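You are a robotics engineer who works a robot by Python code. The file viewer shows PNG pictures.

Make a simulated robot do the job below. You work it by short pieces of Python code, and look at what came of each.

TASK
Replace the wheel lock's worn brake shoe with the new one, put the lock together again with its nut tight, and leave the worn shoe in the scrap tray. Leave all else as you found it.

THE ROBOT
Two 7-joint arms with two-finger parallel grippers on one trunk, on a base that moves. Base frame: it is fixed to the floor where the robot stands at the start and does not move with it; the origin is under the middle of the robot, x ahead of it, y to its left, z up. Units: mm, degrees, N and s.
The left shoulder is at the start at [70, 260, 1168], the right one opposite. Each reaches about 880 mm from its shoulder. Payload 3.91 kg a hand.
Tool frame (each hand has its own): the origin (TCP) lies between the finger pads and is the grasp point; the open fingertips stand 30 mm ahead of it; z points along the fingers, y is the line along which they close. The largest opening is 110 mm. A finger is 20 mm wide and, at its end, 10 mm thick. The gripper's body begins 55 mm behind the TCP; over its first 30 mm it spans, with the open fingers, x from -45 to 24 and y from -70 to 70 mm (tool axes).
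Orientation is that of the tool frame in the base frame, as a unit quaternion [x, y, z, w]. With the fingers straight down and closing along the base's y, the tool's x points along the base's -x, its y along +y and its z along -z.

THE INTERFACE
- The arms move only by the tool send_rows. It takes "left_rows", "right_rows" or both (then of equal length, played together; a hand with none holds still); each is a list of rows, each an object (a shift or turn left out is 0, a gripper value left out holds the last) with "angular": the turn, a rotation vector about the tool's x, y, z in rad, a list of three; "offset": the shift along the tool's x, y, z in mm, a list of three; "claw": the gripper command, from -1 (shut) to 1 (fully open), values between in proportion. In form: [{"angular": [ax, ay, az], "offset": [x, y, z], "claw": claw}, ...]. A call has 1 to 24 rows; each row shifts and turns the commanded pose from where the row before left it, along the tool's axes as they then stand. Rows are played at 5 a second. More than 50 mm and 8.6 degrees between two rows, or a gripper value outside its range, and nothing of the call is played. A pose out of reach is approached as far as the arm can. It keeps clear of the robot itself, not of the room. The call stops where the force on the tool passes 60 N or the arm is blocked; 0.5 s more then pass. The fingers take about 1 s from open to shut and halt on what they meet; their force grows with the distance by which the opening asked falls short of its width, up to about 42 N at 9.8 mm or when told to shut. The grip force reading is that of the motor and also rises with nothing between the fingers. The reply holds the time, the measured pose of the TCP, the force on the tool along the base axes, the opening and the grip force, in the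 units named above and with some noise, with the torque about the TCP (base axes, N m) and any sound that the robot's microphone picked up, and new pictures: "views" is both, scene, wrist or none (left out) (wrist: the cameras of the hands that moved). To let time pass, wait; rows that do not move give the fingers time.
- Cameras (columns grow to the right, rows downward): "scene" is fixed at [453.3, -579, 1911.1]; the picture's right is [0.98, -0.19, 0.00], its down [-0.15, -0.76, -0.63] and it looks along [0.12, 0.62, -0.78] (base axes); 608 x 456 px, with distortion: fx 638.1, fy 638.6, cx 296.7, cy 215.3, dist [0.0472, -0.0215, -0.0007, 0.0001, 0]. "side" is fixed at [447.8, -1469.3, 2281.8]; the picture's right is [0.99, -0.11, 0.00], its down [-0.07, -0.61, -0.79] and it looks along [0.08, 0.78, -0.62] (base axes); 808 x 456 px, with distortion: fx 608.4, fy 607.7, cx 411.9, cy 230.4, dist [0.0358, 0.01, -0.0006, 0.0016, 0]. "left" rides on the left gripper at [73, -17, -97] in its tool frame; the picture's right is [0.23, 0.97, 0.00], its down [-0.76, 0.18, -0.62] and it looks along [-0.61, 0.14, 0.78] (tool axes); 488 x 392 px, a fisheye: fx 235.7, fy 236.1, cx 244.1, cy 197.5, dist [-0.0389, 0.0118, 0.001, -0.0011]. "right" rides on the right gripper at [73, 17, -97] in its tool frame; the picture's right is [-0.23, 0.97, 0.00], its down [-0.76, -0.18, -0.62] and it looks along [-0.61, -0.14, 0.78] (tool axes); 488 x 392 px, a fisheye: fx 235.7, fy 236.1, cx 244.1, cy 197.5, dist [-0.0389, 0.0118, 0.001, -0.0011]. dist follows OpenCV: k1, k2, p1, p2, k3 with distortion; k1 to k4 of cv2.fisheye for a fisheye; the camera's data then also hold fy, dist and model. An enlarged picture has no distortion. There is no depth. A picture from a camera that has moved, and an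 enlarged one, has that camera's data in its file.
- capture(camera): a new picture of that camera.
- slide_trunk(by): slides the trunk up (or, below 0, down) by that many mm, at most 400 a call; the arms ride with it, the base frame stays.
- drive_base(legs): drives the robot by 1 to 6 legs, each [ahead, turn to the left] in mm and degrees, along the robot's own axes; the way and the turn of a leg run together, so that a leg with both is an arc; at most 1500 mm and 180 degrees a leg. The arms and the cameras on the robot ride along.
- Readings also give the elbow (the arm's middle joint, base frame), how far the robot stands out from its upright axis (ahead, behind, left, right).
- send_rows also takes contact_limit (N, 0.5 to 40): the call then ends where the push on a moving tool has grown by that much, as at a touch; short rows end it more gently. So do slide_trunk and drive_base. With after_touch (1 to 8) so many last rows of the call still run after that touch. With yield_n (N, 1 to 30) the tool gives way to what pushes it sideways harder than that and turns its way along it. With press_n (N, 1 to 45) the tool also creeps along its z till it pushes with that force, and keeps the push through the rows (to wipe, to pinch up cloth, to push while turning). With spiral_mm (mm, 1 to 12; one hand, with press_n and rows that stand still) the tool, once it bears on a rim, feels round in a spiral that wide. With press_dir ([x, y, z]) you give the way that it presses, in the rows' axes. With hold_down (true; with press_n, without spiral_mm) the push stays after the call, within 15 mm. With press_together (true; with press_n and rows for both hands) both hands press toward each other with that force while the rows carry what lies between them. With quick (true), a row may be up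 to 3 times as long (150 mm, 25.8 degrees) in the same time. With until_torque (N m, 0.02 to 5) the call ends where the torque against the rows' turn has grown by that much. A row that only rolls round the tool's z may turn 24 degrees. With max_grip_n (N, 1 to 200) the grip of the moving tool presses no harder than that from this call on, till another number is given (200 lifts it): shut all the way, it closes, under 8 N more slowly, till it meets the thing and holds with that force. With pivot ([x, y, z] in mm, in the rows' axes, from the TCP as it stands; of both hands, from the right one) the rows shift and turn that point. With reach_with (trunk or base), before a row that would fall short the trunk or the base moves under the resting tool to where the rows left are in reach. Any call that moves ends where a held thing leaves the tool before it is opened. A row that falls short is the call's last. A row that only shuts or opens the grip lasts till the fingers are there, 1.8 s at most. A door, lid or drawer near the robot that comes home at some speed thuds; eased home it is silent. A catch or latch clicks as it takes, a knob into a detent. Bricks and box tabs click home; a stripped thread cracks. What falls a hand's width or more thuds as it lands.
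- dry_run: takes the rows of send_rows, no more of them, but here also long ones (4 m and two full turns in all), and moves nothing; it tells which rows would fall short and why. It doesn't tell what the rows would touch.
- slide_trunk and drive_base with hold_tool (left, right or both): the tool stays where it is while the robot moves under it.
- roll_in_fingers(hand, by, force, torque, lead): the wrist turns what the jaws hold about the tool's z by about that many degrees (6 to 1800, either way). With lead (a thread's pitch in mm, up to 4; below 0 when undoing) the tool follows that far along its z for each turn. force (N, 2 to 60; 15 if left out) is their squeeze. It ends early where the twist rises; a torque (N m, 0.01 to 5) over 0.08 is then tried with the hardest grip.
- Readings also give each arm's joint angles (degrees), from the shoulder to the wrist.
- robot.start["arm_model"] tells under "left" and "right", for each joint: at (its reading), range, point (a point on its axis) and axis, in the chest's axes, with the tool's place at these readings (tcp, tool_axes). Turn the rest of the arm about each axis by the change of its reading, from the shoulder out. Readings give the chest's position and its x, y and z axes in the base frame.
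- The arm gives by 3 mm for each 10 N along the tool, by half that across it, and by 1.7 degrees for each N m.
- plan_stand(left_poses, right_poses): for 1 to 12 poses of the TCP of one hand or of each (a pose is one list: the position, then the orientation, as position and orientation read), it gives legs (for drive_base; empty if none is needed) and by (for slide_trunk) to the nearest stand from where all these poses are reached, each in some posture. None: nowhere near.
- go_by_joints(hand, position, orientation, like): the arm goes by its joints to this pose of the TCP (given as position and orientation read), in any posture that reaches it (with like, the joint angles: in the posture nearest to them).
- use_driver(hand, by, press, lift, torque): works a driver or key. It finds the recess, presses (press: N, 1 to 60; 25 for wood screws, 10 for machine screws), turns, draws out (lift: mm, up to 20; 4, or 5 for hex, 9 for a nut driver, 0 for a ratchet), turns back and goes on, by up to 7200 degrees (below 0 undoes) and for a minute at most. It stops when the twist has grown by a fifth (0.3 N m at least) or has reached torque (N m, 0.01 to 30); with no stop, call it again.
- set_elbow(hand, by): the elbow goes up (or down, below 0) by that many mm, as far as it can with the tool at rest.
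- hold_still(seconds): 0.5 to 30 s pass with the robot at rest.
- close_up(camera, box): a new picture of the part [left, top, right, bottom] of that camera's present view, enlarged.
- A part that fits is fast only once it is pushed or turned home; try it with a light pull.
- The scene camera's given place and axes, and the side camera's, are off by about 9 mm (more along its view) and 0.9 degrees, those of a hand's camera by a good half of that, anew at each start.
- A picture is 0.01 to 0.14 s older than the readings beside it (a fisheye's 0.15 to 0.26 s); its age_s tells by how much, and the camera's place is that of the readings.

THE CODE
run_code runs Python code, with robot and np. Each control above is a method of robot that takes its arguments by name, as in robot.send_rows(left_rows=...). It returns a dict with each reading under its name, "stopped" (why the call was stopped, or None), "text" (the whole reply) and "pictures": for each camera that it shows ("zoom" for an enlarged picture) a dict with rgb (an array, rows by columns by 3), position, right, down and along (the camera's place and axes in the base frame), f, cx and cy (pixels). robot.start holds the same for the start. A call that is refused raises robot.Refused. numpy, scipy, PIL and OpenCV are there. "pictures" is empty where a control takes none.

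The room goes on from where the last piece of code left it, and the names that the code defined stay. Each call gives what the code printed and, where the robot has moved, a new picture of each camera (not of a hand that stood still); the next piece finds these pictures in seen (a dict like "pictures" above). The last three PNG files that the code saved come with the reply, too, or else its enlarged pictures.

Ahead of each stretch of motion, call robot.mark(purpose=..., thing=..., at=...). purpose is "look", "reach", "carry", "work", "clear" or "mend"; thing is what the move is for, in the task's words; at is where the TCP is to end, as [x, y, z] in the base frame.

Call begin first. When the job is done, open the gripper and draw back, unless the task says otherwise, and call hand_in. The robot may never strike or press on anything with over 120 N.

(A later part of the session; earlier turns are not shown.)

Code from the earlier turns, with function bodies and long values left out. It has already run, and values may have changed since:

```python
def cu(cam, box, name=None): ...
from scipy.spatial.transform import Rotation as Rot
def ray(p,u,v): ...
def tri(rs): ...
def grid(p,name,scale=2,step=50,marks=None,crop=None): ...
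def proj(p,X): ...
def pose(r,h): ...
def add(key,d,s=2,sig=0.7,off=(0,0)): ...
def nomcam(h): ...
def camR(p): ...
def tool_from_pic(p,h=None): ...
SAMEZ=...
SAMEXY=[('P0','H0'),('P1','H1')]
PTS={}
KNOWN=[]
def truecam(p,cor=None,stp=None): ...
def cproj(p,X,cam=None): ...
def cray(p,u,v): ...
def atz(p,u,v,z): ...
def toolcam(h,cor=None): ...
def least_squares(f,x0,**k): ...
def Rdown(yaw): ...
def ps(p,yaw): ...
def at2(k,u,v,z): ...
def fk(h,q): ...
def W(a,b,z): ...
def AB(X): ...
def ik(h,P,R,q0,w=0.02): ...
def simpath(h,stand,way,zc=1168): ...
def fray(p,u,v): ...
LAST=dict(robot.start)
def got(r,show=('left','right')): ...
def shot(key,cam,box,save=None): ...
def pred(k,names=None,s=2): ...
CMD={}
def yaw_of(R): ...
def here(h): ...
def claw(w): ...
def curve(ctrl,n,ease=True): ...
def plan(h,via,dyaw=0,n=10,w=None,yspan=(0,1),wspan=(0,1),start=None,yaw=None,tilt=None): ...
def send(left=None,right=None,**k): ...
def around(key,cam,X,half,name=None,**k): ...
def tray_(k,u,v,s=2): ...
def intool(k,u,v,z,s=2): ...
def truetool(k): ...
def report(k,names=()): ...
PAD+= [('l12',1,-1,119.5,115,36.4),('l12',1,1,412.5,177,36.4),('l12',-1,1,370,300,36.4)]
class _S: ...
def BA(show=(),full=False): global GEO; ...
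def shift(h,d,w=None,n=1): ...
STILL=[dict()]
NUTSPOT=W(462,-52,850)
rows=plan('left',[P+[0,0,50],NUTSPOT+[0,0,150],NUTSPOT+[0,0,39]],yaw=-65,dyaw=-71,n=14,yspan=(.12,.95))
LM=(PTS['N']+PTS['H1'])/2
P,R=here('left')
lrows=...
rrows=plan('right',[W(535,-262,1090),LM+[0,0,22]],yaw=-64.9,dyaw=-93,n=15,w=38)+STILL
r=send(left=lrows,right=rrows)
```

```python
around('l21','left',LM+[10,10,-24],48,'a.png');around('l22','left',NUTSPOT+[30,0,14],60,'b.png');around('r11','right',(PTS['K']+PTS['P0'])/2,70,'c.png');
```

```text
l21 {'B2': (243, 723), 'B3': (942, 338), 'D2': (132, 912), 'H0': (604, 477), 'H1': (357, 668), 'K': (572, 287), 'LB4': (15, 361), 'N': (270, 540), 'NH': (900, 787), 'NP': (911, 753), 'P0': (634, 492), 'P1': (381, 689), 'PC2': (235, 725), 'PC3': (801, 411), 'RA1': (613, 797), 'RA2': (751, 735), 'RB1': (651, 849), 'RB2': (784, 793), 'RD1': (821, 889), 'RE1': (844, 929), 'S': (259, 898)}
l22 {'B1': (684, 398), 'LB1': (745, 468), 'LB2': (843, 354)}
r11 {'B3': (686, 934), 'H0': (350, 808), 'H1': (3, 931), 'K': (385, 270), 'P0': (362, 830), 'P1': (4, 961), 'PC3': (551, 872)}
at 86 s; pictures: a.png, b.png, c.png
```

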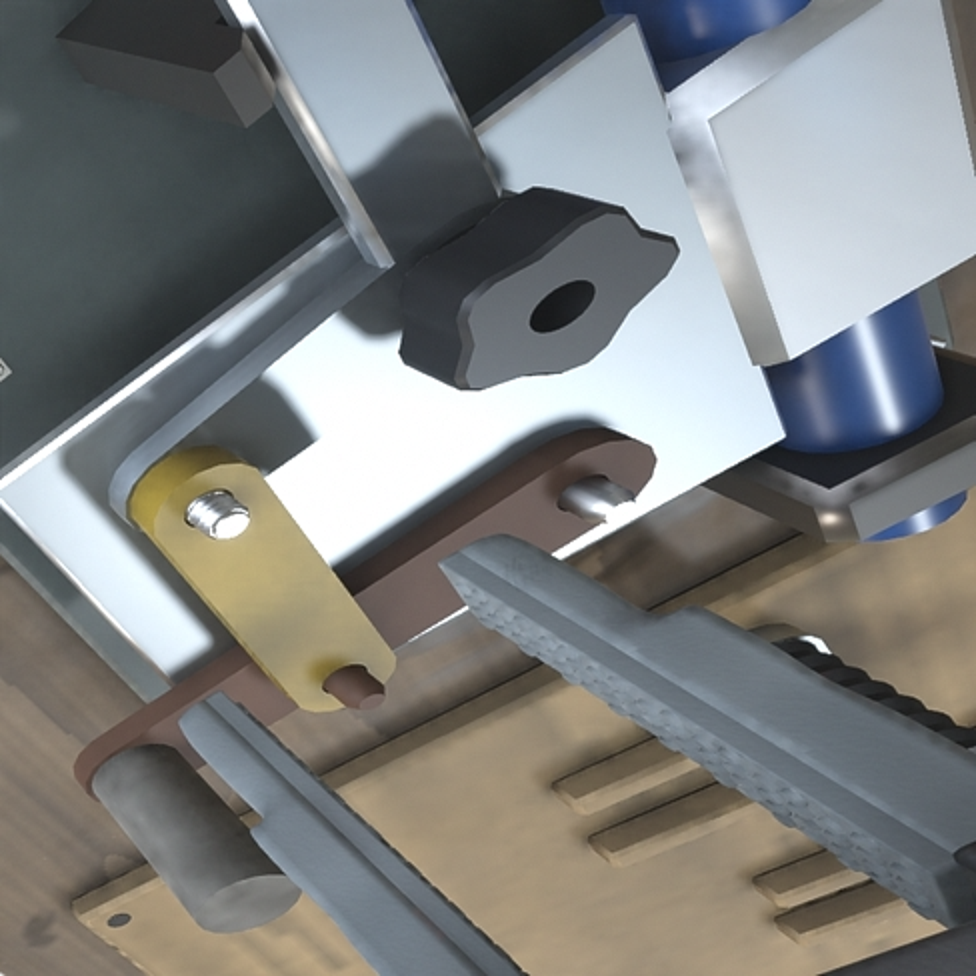

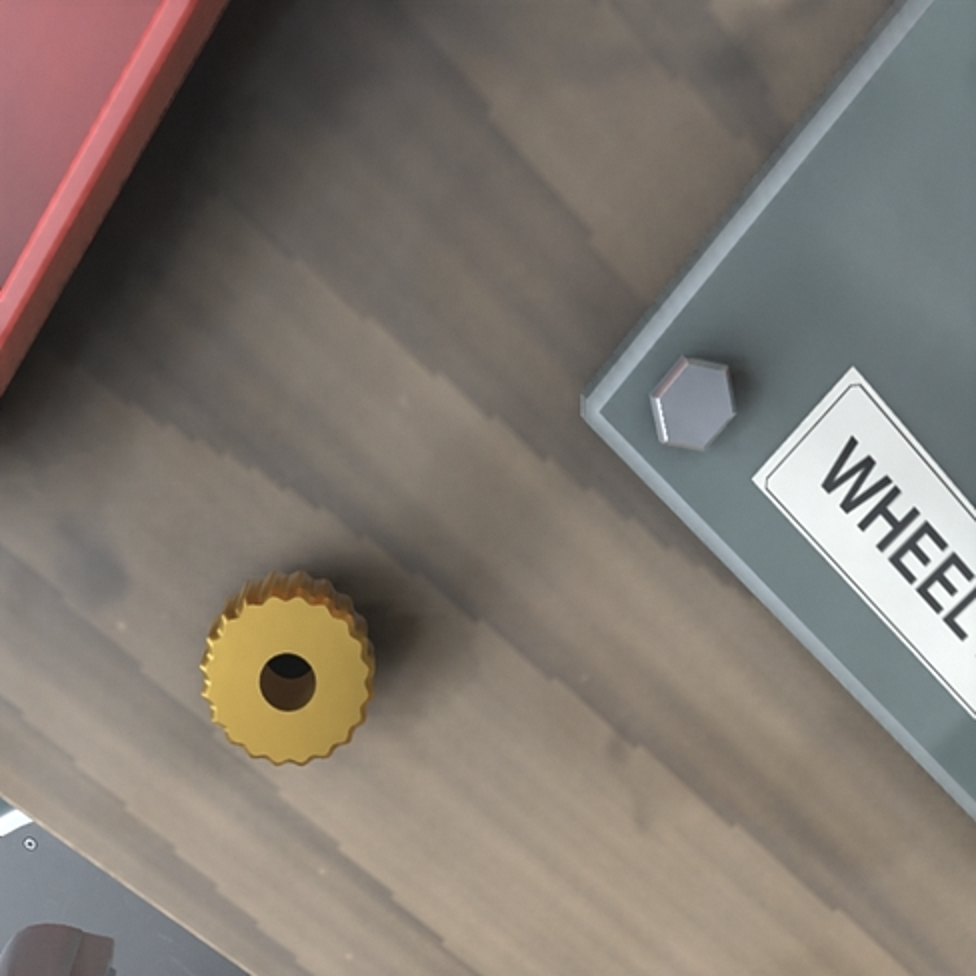

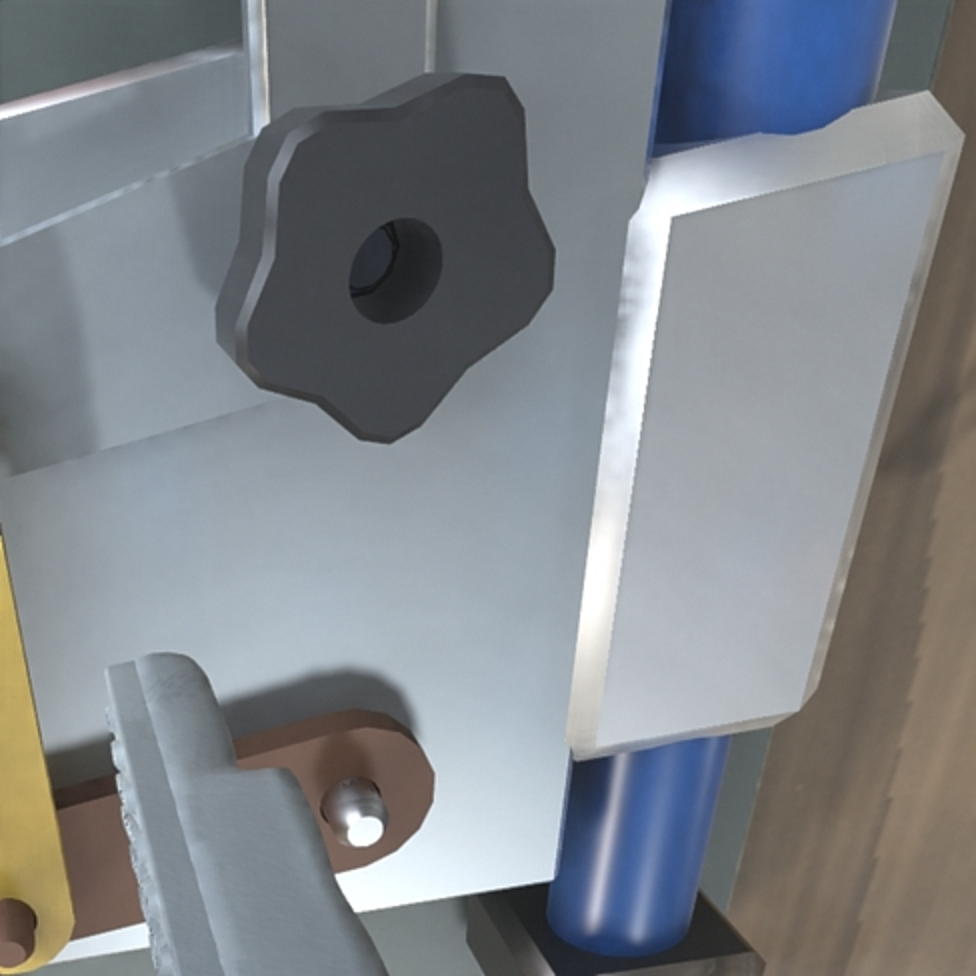

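```python
add('r8',dict(B2=(508,872,1),U1=(28,705,1),P0=(907,660),P1b=(558,779),H1b=(557,752,1.2)))
add('r10',dict(ST=(541,562),HS=(547.5,529,1.5)))
add('r11',dict(K=(396,270),P0=(365,830)))
add('l21',dict(K=(561,306),D2=(120,920),ST=(232,523,1),P1b=(370,702,1),P0=(622,510,1.5),HS=(212,510,1.5),H1b=(346,682,1.5)))
add('l22',dict(B1=(697,404,1),LB1=(752,479),LB2=(853,366),NT=(287.5,682)))
PTS['NT']=NUTSPOT+[0,0,14]; KNOWN.append(('NT',PTS['NT'].copy(),np.array([50,50,1.])))
SAMEXY+=[('ST','HS'),('P1b','H1b')]; SAMEZ+=[['HS','H1b','H1'],['P1','P1b']]
PAD+=[('r8',1,-1,161.5,285,37.6),('r8',-1,-1,185.5,347,37.6),('r8',1,1,326,250,37.6)]
BA(['N','ST','HS','P0','P1','P1b','H0','H1','H1b','K','U1','NT'])
report('r8',['ST','HS','H1b','P1b','P0'])
```

```text
left [ 3.4 -2.9 -4.6] [-0.14  0.14 -0.07] sd [0.3 0.4 0.6] [0.09 0.09 0.07]
right [ 0.9  2.7 10.6] [-0.31 -0.07 -0.3 ] sd [0.3 0.4 0.6] [0.11 0.1  0.07]
geo [ 9.8  55.88 29.93] cost 72.5 575
N [584.8  42.1 924.8] [0.4 0.4 0.8]
ST [585.2  42.5 915.3] [0.4 0.4 0.9]
HS [585.2  42.7 909.3] [0.4 0.4 0.9]
P0 [659.5   5.1 908.2] [0.5 0.4 0.8]
P1 [614.3 -21.3 916.2] [0.4 0.4 0.8]
P1b [614.  -20.8 916.2] [0.5 0.6 0.9]
H0 [659.5   5.2 902.1] [0.5 0.5 1. ]
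H1 [614.4 -21.3 909.3] [0.4 0.4 0.9]
H1b [614.1 -20.9 909.3] [0.5 0.6 0.9]
K [630.1  68.7 918.5] [0.5 0.4 0.8]
U1 [513.5 -76.  849.6] [0.4 0.4 0.9]
NT [441.3 146.1 864. ] [0.6 0.7 1. ]
('left', 0) [0.53 0.08 0.05] [ 0.   -0.06  0.02]
('left', 1) [-0.1   0.62  0.15] [ 0.   -0.1  -0.02]
('left', 2) [ 1.3  -0.26 -0.08] [-0.17 -0.05 -0.15]
('left', 3) [-0.08 -0.95  2.29] [-0.22 -0.07 -0.07]
('left', 4) [ 0.19 -0.89 -1.33] [-0.07 -0.   -0.03]
('left', 6) [ 0.66 -0.22  0.42] [-0.03 -0.07 -0.03]
('left', 7) [ 0.38 -0.39  0.17] [-0.04 -0.02 -0.04]
('left', 10) [-0.59  1.15  0.32] [0.09 0.05 0.67]
('right', 0) [-0.27 -0.42 -0.26] [-0.07  0.03 -0.04]
('right', 1) [-0.04  0.27 -0.64] [ 0.07  0.13 -0.17]
('right', 10) [-0.72  0.02  0.98] [-0.23  0.1   0.21]
true tool [599.3   10.29 955.14] -64.92 [ 0.002  -0.0036] minus read [-0.65 -0.3   1.22]
   ST in tool [35.27  0.89 39.71] base diff [-14.07  32.18 -39.85]
   HS in tool [35.53  0.99 45.74] base diff [-14.07  32.43 -45.88]
   H1b in tool [-34.31   0.13  45.99] base diff [ 14.75 -31.18 -45.85]
   P1b in tool [-34.29   0.13  39.09] base diff [ 14.73 -31.14 -38.94]
   P0 in tool [-30.07  52.29  47.06] base diff [ 60.2   -5.23 -46.92]
at 86 s; pictures: none, as the robot has not moved
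```

```python
def rel(h,d,dyaw=0,n=4,w=None,wspan=(0,1),drot=(0,0)):
    P,R=here(h); e0=Rot.from_matrix(R@Rdown(yaw_of(R)).T).as_rotvec()
    return plan(h,[P+np.array(d,float)],dyaw=dyaw,n=n,w=w,wspan=wspan,tilt=e0+[drot[0],drot[1],0])
r=send(right=rel('right',[.3,.6,-22.5],dyaw=-.6,n=4,w=32)+[dict(claw=claw(12.5)),dict()])
around('r12','right',LM+[0,0,-24],90,'a.png');around('r13','right',PTS['HS'],42,'b.png');around('r14','right',(PTS['K']+PTS['P0'])/2,75,'c.png');
```

```text
right max step 6.9 0.2
t 87.7 stopped: None {'left_mean force': [0.33, -0.27, -0.66], 'right_mean force': [-0.69, -0.21, 0.15], "right joints allow a turn about the tool's z of": [260.0, -100.0]}
right P [600.1  11.8 933. ] ab [ 549.7 -241. ] yaw -65.5 z [ 0.0017 -0.0011] F [-1.3, 0.1, 0.6] T [-0.03, 0.0, 0.04] w 19.3 g 27.5 
   q [106.5, -4.6, -111.8, 82.1, -69.3, 19.3, -88.9] elbow ab [ 470. -461. 1265.] chest [141.9, -248.0, 1168.3]
  cam pose right [599.04  11.59 933.71] -65.5 [0.0025 0.0004]
r12 {'B2': (506, 839), 'H0': (916, 621), 'H1': (556, 746), 'LB3': (231, 24), 'N': (408, 304), 'P0': (929, 647), 'P1': (557, 779), 'PC1': (137, 23), 'PC2': (433, 793), 'U1': (8, 675), 'H1b': (554, 744), 'HS': (423, 247), 'P1b': (556, 777), 'ST': (419, 268)}
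r13 {'LB3': (130, 101), 'LB4': (396, 24), 'N': (486, 665), 'HS': (518, 550), 'ST': (510, 593)}
r14 {'B3': (641, 868), 'H0': (326, 775), 'K': (385, 260), 'P0': (339, 801), 'PC3': (521, 827)}
at 88 s; pictures: scene, right, side, a.png, b.png, c.png
```

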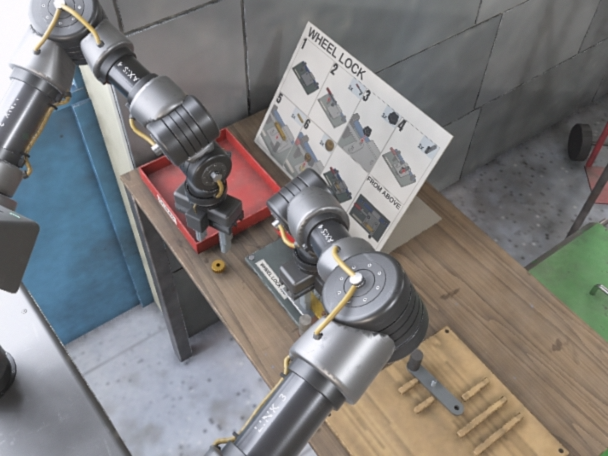

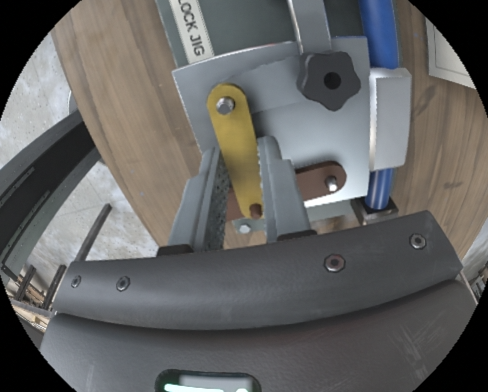

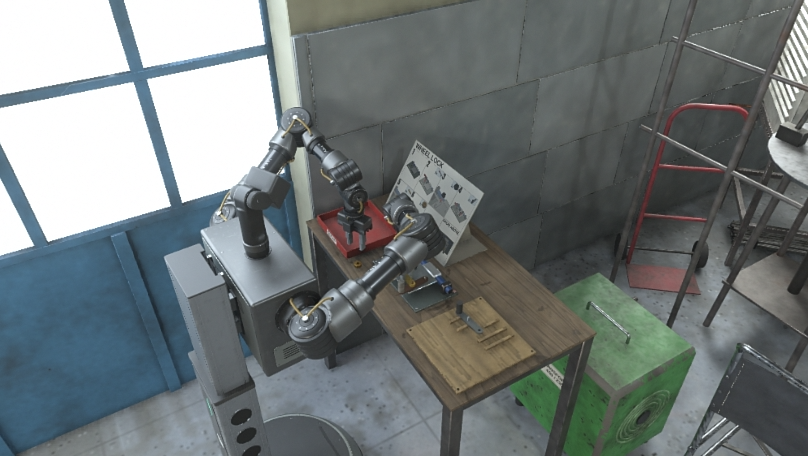

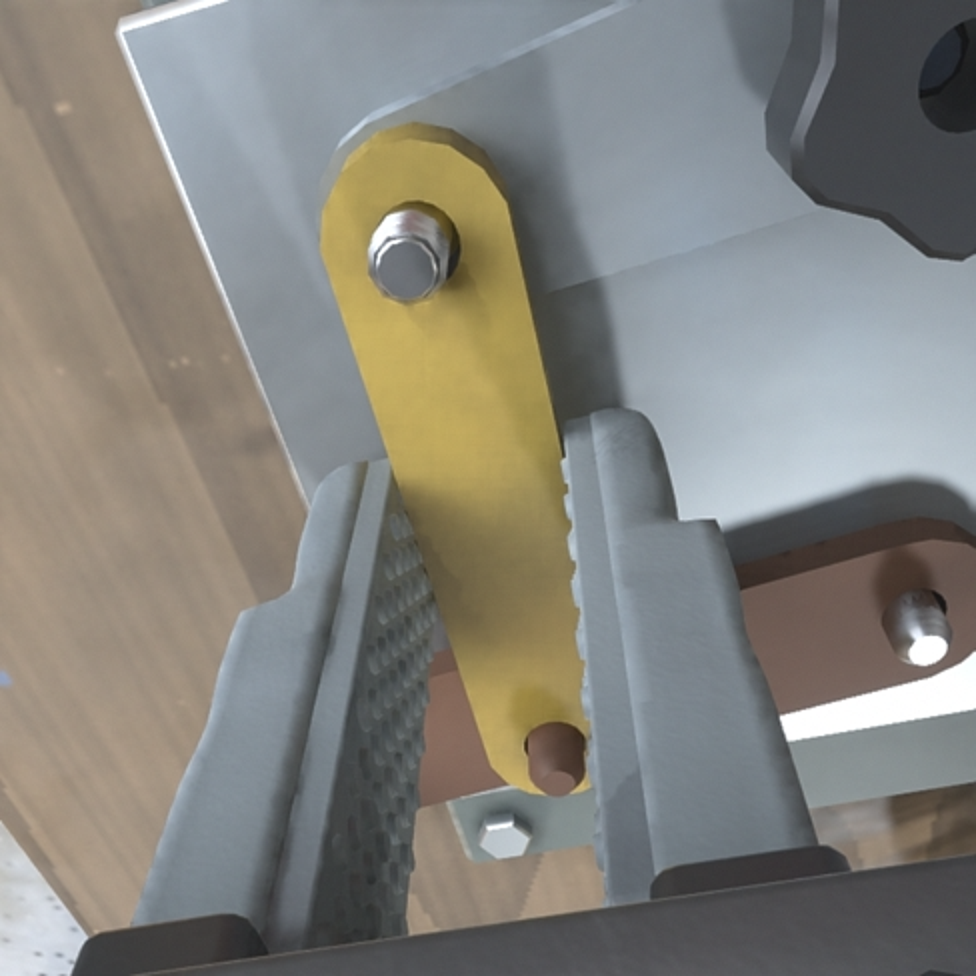

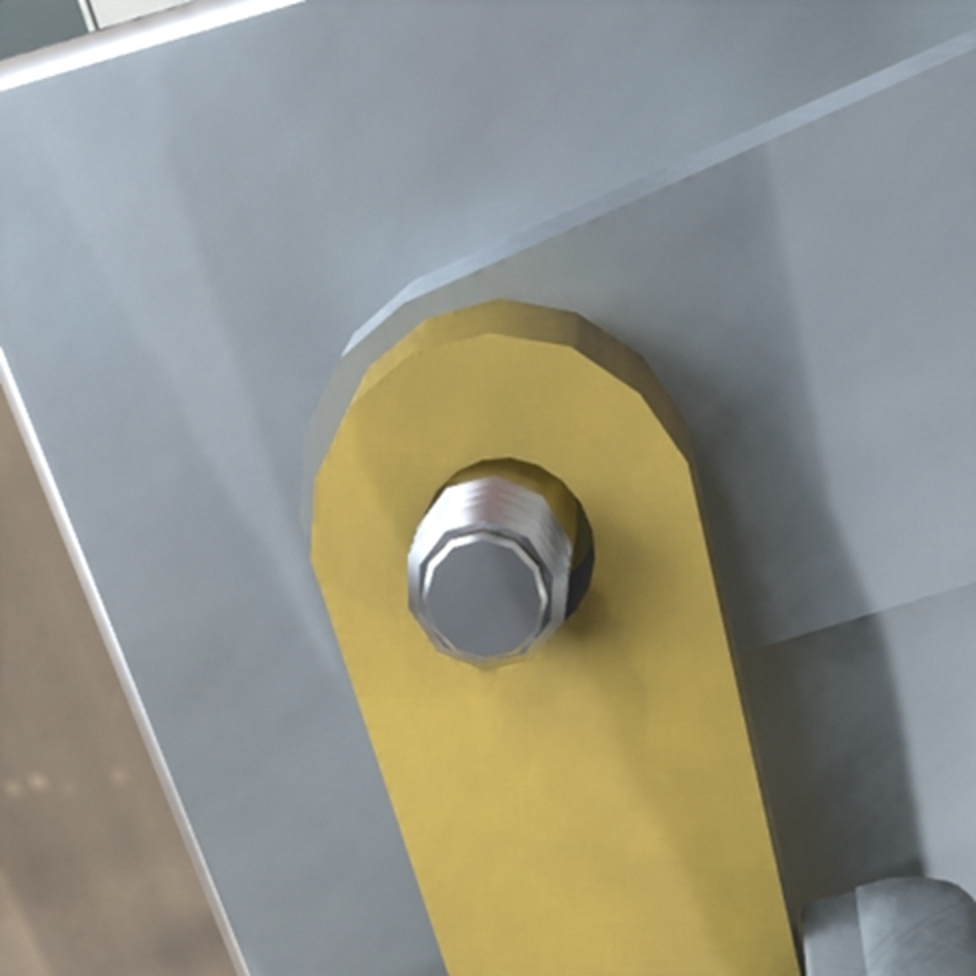

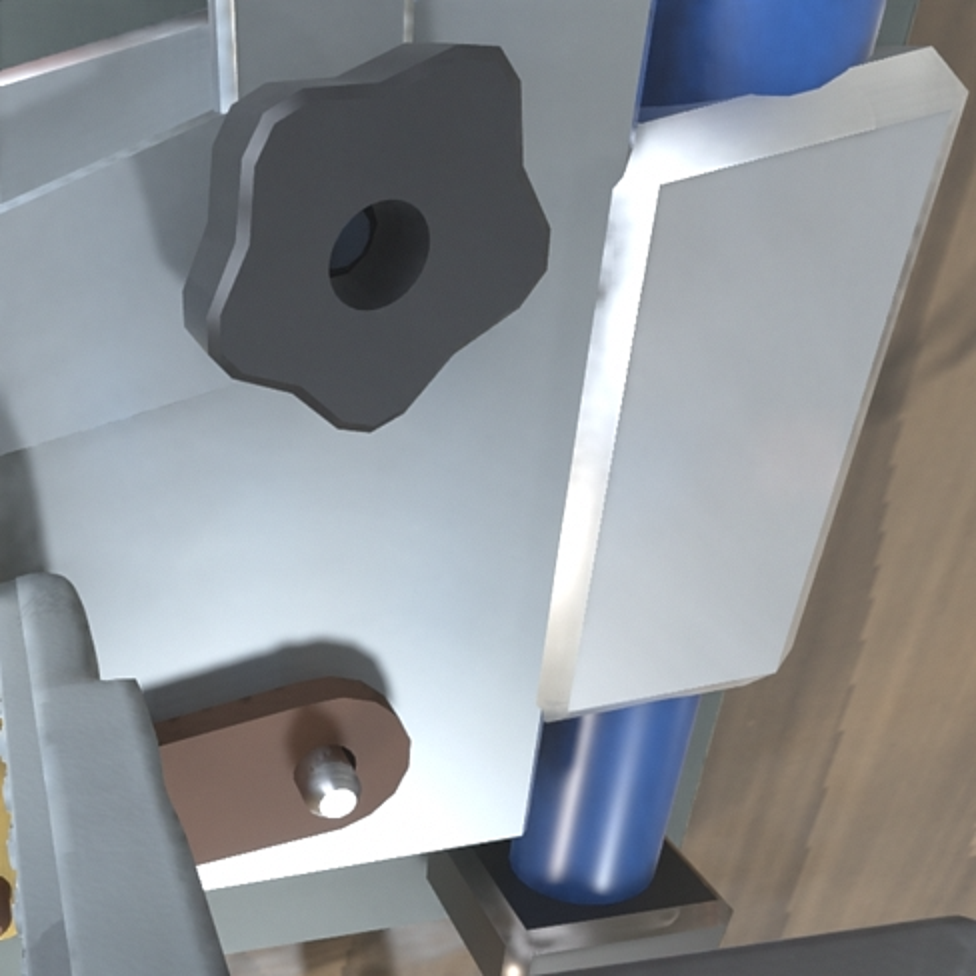

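```python
add('r12',dict(B2=(505,838,1))); add('r13',dict(ST=(484.5,598))); add('r14',dict(K=(379,255),P0=(338,802)))
LINKPOSE=here('right'); LINKREAD=np.array(LAST['right_position'])
LSPOT=W(512,-485,860)
robot.mark(purpose='carry',thing="the wheel lock's link",at=[float(x) for x in LSPOT+[0,0,32]])
P,R=here('right')
up=[dict(offset=[float(x) for x in R.T@np.array([0,0,d])]) for d in (3,6,9)]
rows=up+plan('right',[P+[0,0,85],LSPOT+[0,0,165],LSPOT+[0,0,38]],yaw=-155,dyaw=-90,n=17,yspan=(.15,.95),start=(P+[0,0,18],R))
print(robot.dry_run(right_rows=rows)['text'])
r=send(right=rows)
if not r['stopped']: r=send(right=shift('right',[0,0,-10],n=5),contact_limit=3)
around('r15','right',LSPOT+[0,0,8],90,'a.png');
```

```text
right max step 27.5 7.4
every row is in reach
t 92.2 stopped: None {"right joints allow a turn about the tool's z of": [180.0, -170.0]}
right P [ 666.8 -227.2  897.3] ab [ 510.  -485.9] yaw -155.04 z [-0.0028  0.0035] F [0.2, 0.0, -0.8] T [0.02, -0.01, 0.0] w 19.3 g 27.1 
   q [106.8, 31.9, -117.7, 115.9, -67.0, 5.0, -5.0] elbow ab [ 448. -694. 1253.] chest [141.9, -248.2, 1168.3]
  cam pose right [ 666.12 -226.03  897.9 ] -155.1 [-0.0035  0.004 ]
t 93.6 stopped: stopped in row 5 (right hand): the force on the tool changed by as much as was asked; the commanded pose now lies on the row's line, as far along as the tool got {"right joints allow a turn about the tool's z of": [180.0, -170.0], 'stopped in row 5 (right hand)': "the force on the tool changed by as much as was asked; the commanded pose now lies on the row's line, as far along as the tool got"}
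right P [ 667.2 -227.   892.8] ab [ 510.5 -485.9] yaw -155.04 z [-0.0028  0.0035] F [-1.3, -0.5, -0.3] T [-0.02, 0.01, 0.02] w 19.3 g 27.2 
   q [106.1, 31.7, -117.8, 115.3, -66.8, 4.6, -5.5] elbow ab [ 449. -693. 1246.] chest [142.2, -248.1, 1168.2]
  cam pose right [ 667.86 -225.37  892.98] -154.91 [-0.0026  0.0009]
r15 {'D2': (137, 854)}
at 94 s; pictures: scene, right, side, a.png
```

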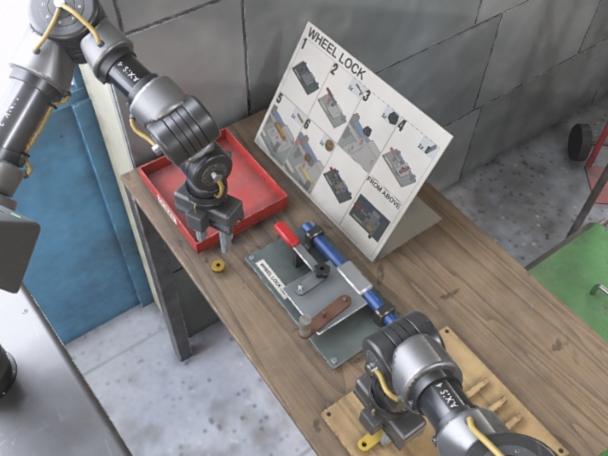

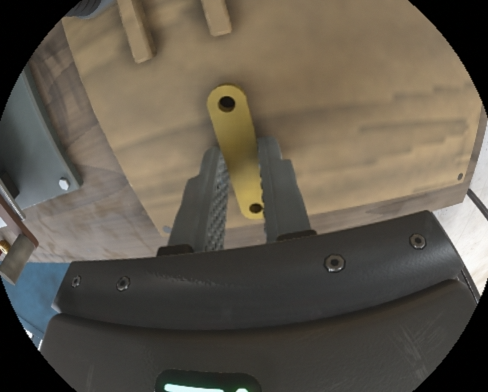

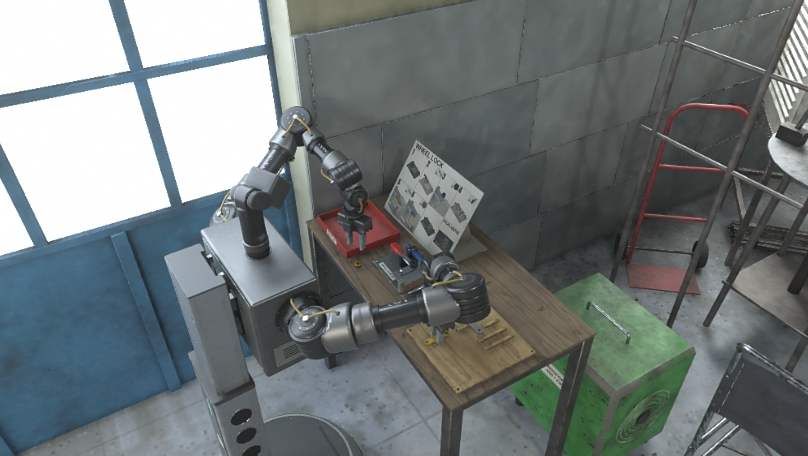

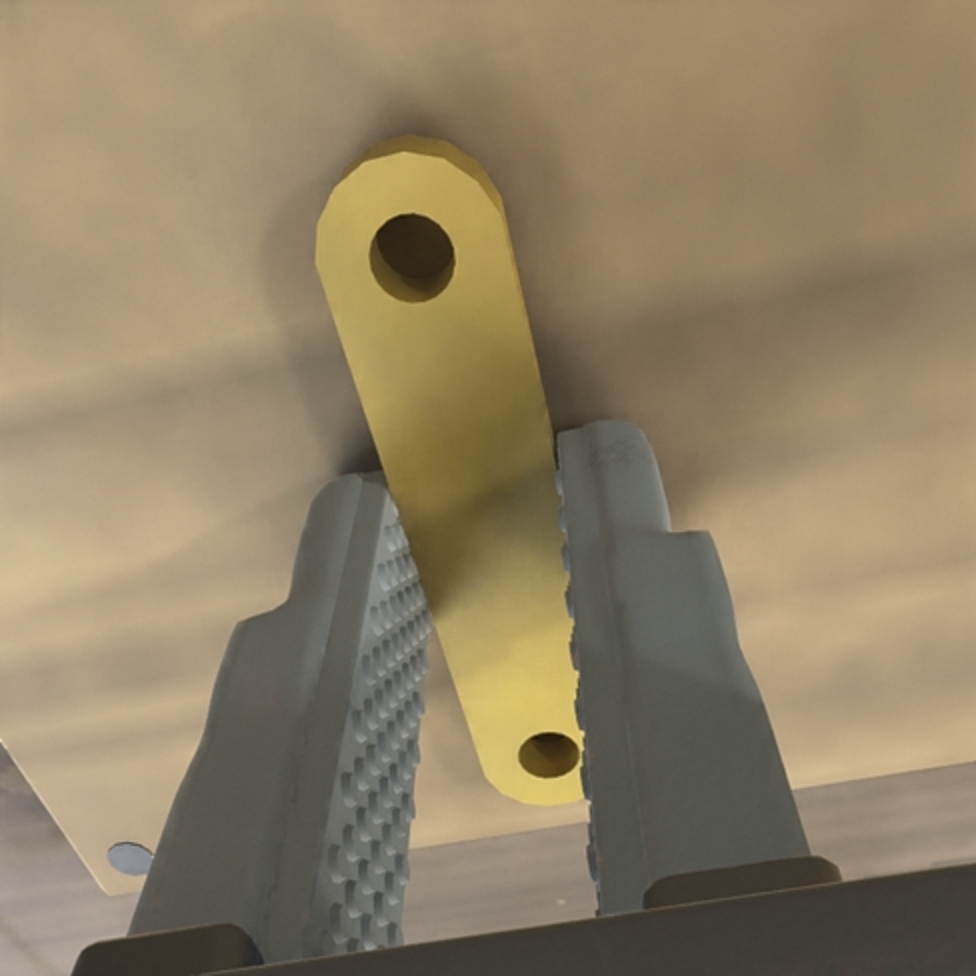

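```python
for z in (23,24,25): 
    a,b=intool('r15',412,257.5,z),intool('r15',548.5,755,z); print(z,a.round(2),b.round(2),np.linalg.norm(a-b))
LSETPOSE=here('right'); LSETREAD=np.array(LAST['right_position'])
a=shot('s7','scene',[275,258,380,342]); grid(a,'a.png',step=0); pred('s7')
a=shot('s8','scene',[190,235,290,310]); grid(a,'b.png',step=0); pred('s8')
around('l23','left',LM+[10,10,-24],48,'c.png');
```

```text
23 [34.79 -0.05 23.  ] [-34.64   0.35  23.  ] 69.428674916552
24 [34.53 -0.19 24.  ] [-35.52   0.21  24.  ] 70.04267993595013
25 [34.27 -0.34 25.  ] [-36.39   0.08  25.  ] 70.65668495534827
s7 {'G4': (1100, 49), 'H0': (795, 452), 'H1': (566, 608), 'K': (549, 112), 'LB3': (138, 445), 'LB4': (223, 394), 'N': (317, 260), 'P0': (798, 434), 'P1': (567, 587), 'PC1': (114, 331), 'PC2': (513, 822), 'PC3': (1038, 486), 'S': (364, 668), 'H1b': (563, 607), 'HS': (318, 307), 'P1b': (565, 585), 'ST': (319, 289)}
s8 {'B1': (751, 269), 'LB1': (795, 342), 'LB2': (886, 290), 'LB3': (1143, 776), 'PC1': (1116, 648), 'T1': (79, 107), 'NT': (343, 370)}
l23 {'B2': (243, 727), 'B3': (935, 343), 'D2': (132, 916), 'H0': (604, 484), 'H1': (358, 672), 'K': (573, 291), 'LB4': (19, 366), 'N': (273, 543), 'NH': (893, 792), 'NP': (905, 758), 'NS': (975, 762), 'P0': (633, 499), 'P1': (382, 692), 'PC2': (236, 729), 'PC3': (798, 417), 'RA1': (609, 801), 'RA2': (746, 739), 'RB1': (647, 853), 'RB2': (778, 798), 'RD1': (815, 893), 'RE1': (837, 933), 'S': (260, 899), 'H1b': (357, 672), 'HS': (221, 499), 'P1b': (381, 691), 'ST': (241, 515)}
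at 94 s; pictures: a.png, b.png, c.png
```

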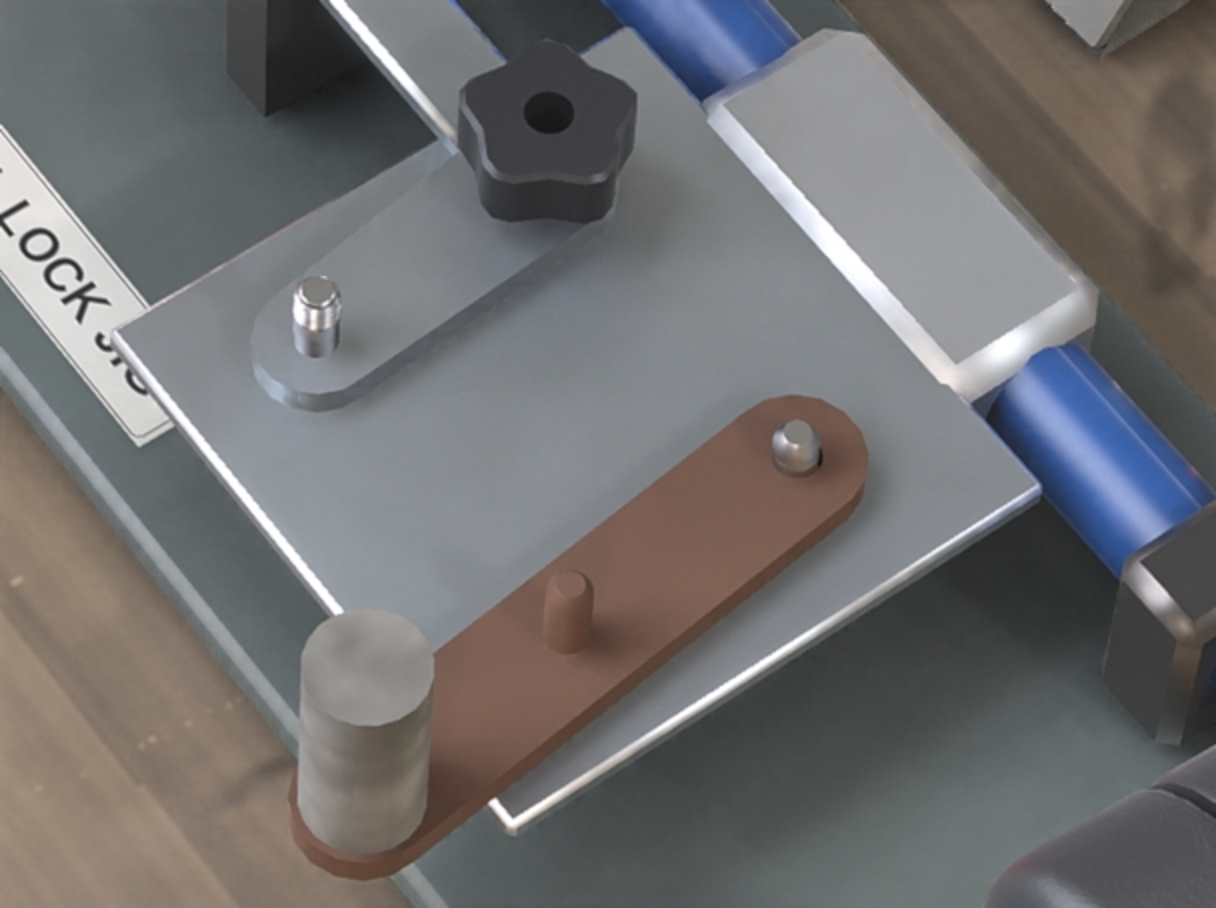

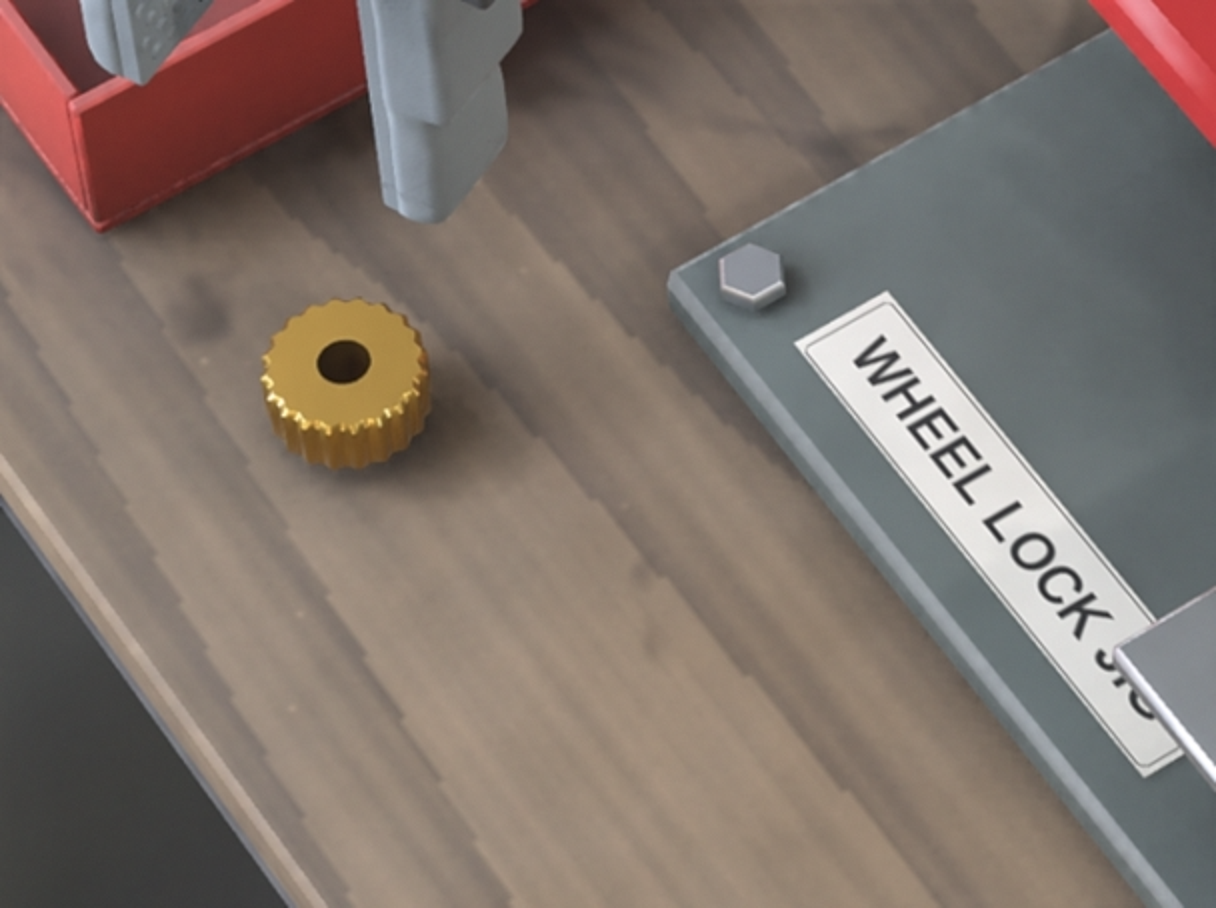

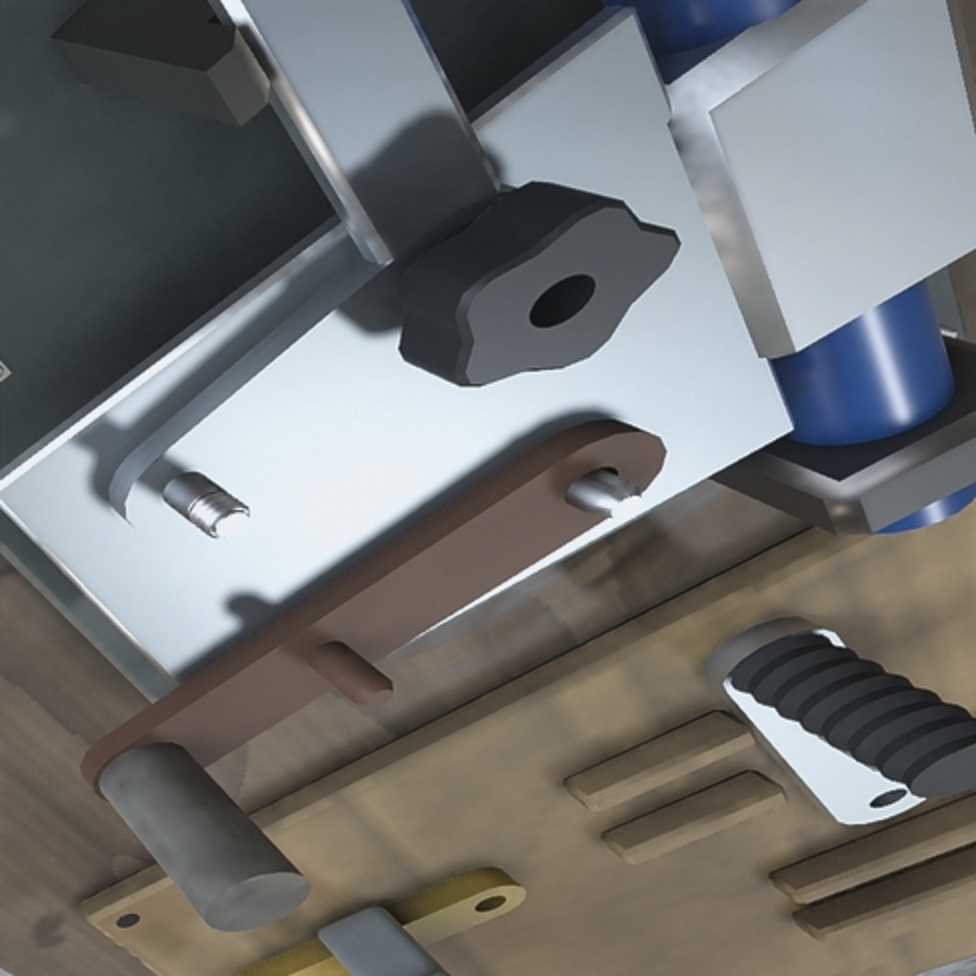

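```python
add('s7',dict(ST=(317.5,290.5))); add('s8',dict(NT=(343.5,361),B1=(752,270),LB1=(795,343),LB2=(887,291),LB3=(1144,778)))
add('r15',dict(D2=(131,858,1)))
KNOWN.clear()
BA(['N','ST','HS','P0','P1','H0','S','K','U1','NT','NS','NP','NH','D2'])
u=(PTS['NH']-PTS['NS']); u[2]=0; Lsh=np.linalg.norm(u); u/=Lsh; ynew=np.degrees(np.arctan2(-u[1],-u[0])); print(Lsh,ynew,np.linalg.norm((PTS['NH']-PTS['NP'])[:2]))
G=PTS['NS']+u*42; G[2]=891
SP=PTS['S'].copy()+[.5,.4,0]; SP[2]=946
P,R=here('right'); CMD['right'][2]=38
rrows=[dict(claw=claw(38)),dict(claw=claw(38))]+plan('right',[P+[0,0,70],G+[0,0,85],G+[0,0,24]],yaw=ynew,dyaw=-85,n=16,yspan=(.1,.85))+STILL
P,R=here('left')
lrows=plan('left',[SP+[0,0,85],SP+[0,0,30],SP],yaw=-149,dyaw=-19,n=18,w=44)+STILL
print(robot.dry_run(left_rows=lrows,right_rows=rrows)['text'])
print(np.array([AB(x) for x in curve([P,SP+[0,0,85],SP+[0,0,30],SP],18)[0]]).round()[8:],AB(SP))
```

```text
left [ 3.4 -2.8 -4.6] [-0.13  0.15 -0.08] sd [0.2 0.4 0.6] [0.09 0.09 0.07]
right [ 1.   2.6 10.7] [-0.34 -0.11 -0.28] sd [0.3 0.4 0.6] [0.1  0.1  0.07]
geo [ 9.79 55.86 29.93] cost 79.2 606
N [584.6  42.2 925.1] [0.4 0.3 0.7]
ST [584.8  42.3 915.7] [0.4 0.3 0.8]
HS [584.9  42.6 909.6] [0.4 0.4 0.9]
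P0 [659.2   5.2 908.6] [0.4 0.4 0.7]
P1 [614.1 -21.1 916.5] [0.4 0.4 0.8]
H0 [659.2   5.3 902.5] [0.5 0.4 0.9]
S [575.5 -44.8 943.1] [0.4 0.4 0.9]
K [629.8  68.8 918.8] [0.4 0.4 0.7]
U1 [513.4 -75.8 850. ] [0.4 0.4 0.8]
NT [441.5 146.5 866.2] [0.4 0.5 0.9]
NS [ 754.2 -124.   907.8] [0.6 0.5 0.8]
NP [ 777.6 -162.5  881.1] [0.7 0.6 0.9]
NH [ 803.1 -208.   865.8] [0.7 0.6 0.9]
D2 [ 591.3 -180.3  860.3] [0.4 0.4 0.8]
('left', 0) [0.57 0.06 0.11] [-0.01 -0.06  0.03]
('left', 1) [-0.08  0.69  0.18] [-0.01 -0.11 -0.01]
('left', 2) [ 1.22 -0.17  0.06] [-0.15 -0.01 -0.13]
('left', 3) [-0.28 -0.88  2.42] [-0.17 -0.08 -0.07]
('left', 4) [ 0.03 -0.75 -1.19] [-0.05  0.   -0.02]
('left', 6) [ 0.49 -0.26  0.52] [-0.03 -0.07 -0.03]
('left', 7) [ 0.29 -0.33  0.3 ] [-0.04 -0.01 -0.04]
('left', 10) [-0.75  1.06  0.48] [0.07 0.04 0.65]
('right', 0) [-0.27 -0.22 -0.24] [-0.06  0.03  0.  ]
('right', 1) [-0.08  0.51 -0.63] [ 0.09  0.14 -0.11]
('right', 10) [-1.19 -0.22  1.66] [-0.15  0.12  0.38]
('right', 11) [ 0.76  0.03 -0.73] [-0.05 -0.02 -0.14]
('right', 13) [ 0.1  -0.32 -0.2 ] [-0.02 -0.01  0.01]
97.20759188113038 120.18051532771467 52.16441520691988
right max step 16.9 8.0
left max step 20.7 1.2
every row is in reach
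[[ 486. -202. 1010.]
 [ 491. -222. 1012.]
 [ 495. -242. 1014.]
 [ 499. -261. 1014.]
 [ 503. -279. 1009.]
 [ 504. -282.  993.]
 [ 504. -282.  978.]
 [ 504. -282.  965.]
 [ 504. -282.  954.]
 [ 504. -282.  946.]] [ 504.24630429 -281.95330384  946.        ]
at 94 s; pictures: scene, side
```

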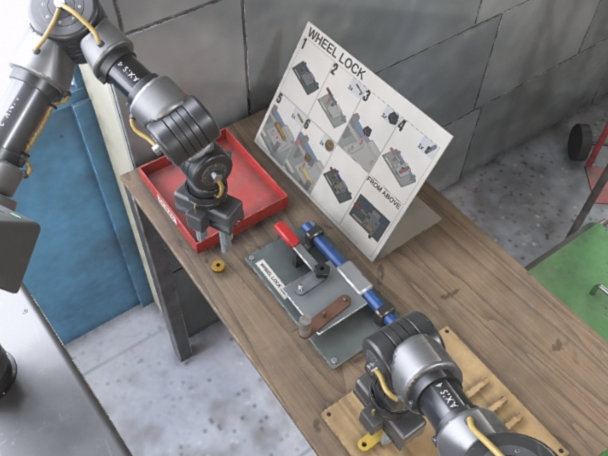

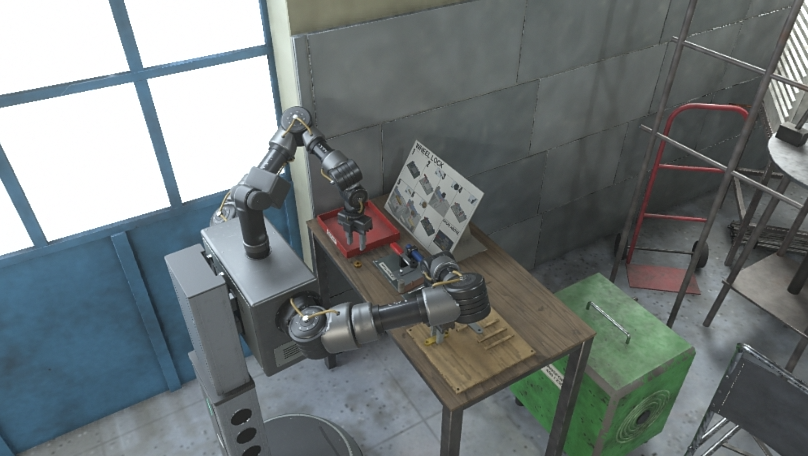

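```python
robot.mark(purpose='reach',thing="the worn brake shoe",at=[float(x) for x in SP])
r=send(left=lrows,right=rrows)
around('l24','left',(PTS['S']+PTS['P0'])/2,110,'a.png');around('r16','right',G+u*12+[0,0,-25],105,'b.png');around('r17','right',LSPOT+[0,0,8],60,'c.png');
```

```text
t 97.9 stopped: None {"left joints allow a turn about the tool's z of": [190.0, -160.0], "right joints allow a turn about the tool's z of": [120.0, -240.0]}
left P [579.  -44.9 946.5] ab [ 506.8 -283.6] yaw -148.79 z [ 0.0035 -0.0052] F [0.8, -0.6, 0.0] T [-0.02, 0.04, 0.0] w 42.1 g 0.1 
   q [113.4, -6.3, -115.7, 93.4, -60.0, 21.5, 13.1] elbow ab [ 428.  -68. 1305.] chest [142.2, -248.4, 1168.6]
right P [ 775.4 -162.   914.9] ab [ 635.9 -472.3] yaw 120.0 z [-0.002  -0.0035] F [0.2, 0.4, -0.1] T [-0.04, 0.01, 0.0] w 38.4 g 0.1 
   q [104.4, 21.6, -117.4, 81.1, -70.5, 16.6, 57.4] elbow ab [ 473. -633. 1245.] chest [142.2, -248.4, 1168.6]
  cam pose left [576.62 -44.46 946.75] -148.79 [ 0.0021 -0.005 ]
  cam pose right [ 776.04 -160.52  914.13] 120.17 [-0.0017 -0.0016]
l24 {'B2': (610, 737), 'D2': (683, 949), 'H0': (528, 273), 'H1': (439, 629), 'LB3': (53, 534), 'LB4': (55, 449), 'N': (21, 499), 'P0': (535, 269), 'P1': (441, 640), 'PC2': (476, 739), 'PC3': (775, 60), 'S': (388, 913), 'U1': (338, 896), 'U2': (268, 869), 'H1b': (437, 629), 'HS': (60, 484), 'P1b': (439, 640), 'ST': (46, 490)}
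r16 {'D1': (186, 906), 'NH': (434, 326), 'NP': (509, 682), 'NS': (568, 965), 'RA1': (794, 718), 'RA2': (628, 739), 'RB1': (813, 511), 'RB2': (616, 541), 'RC1': (290, 382)}
r17 {'RA1': (126, 948), 'RA2': (24, 960), 'RB1': (138, 820), 'RB2': (16, 839), 'RD1': (11, 452)}
at 98 s; pictures: scene, right, left, side, a.png, b.png, c.png
```

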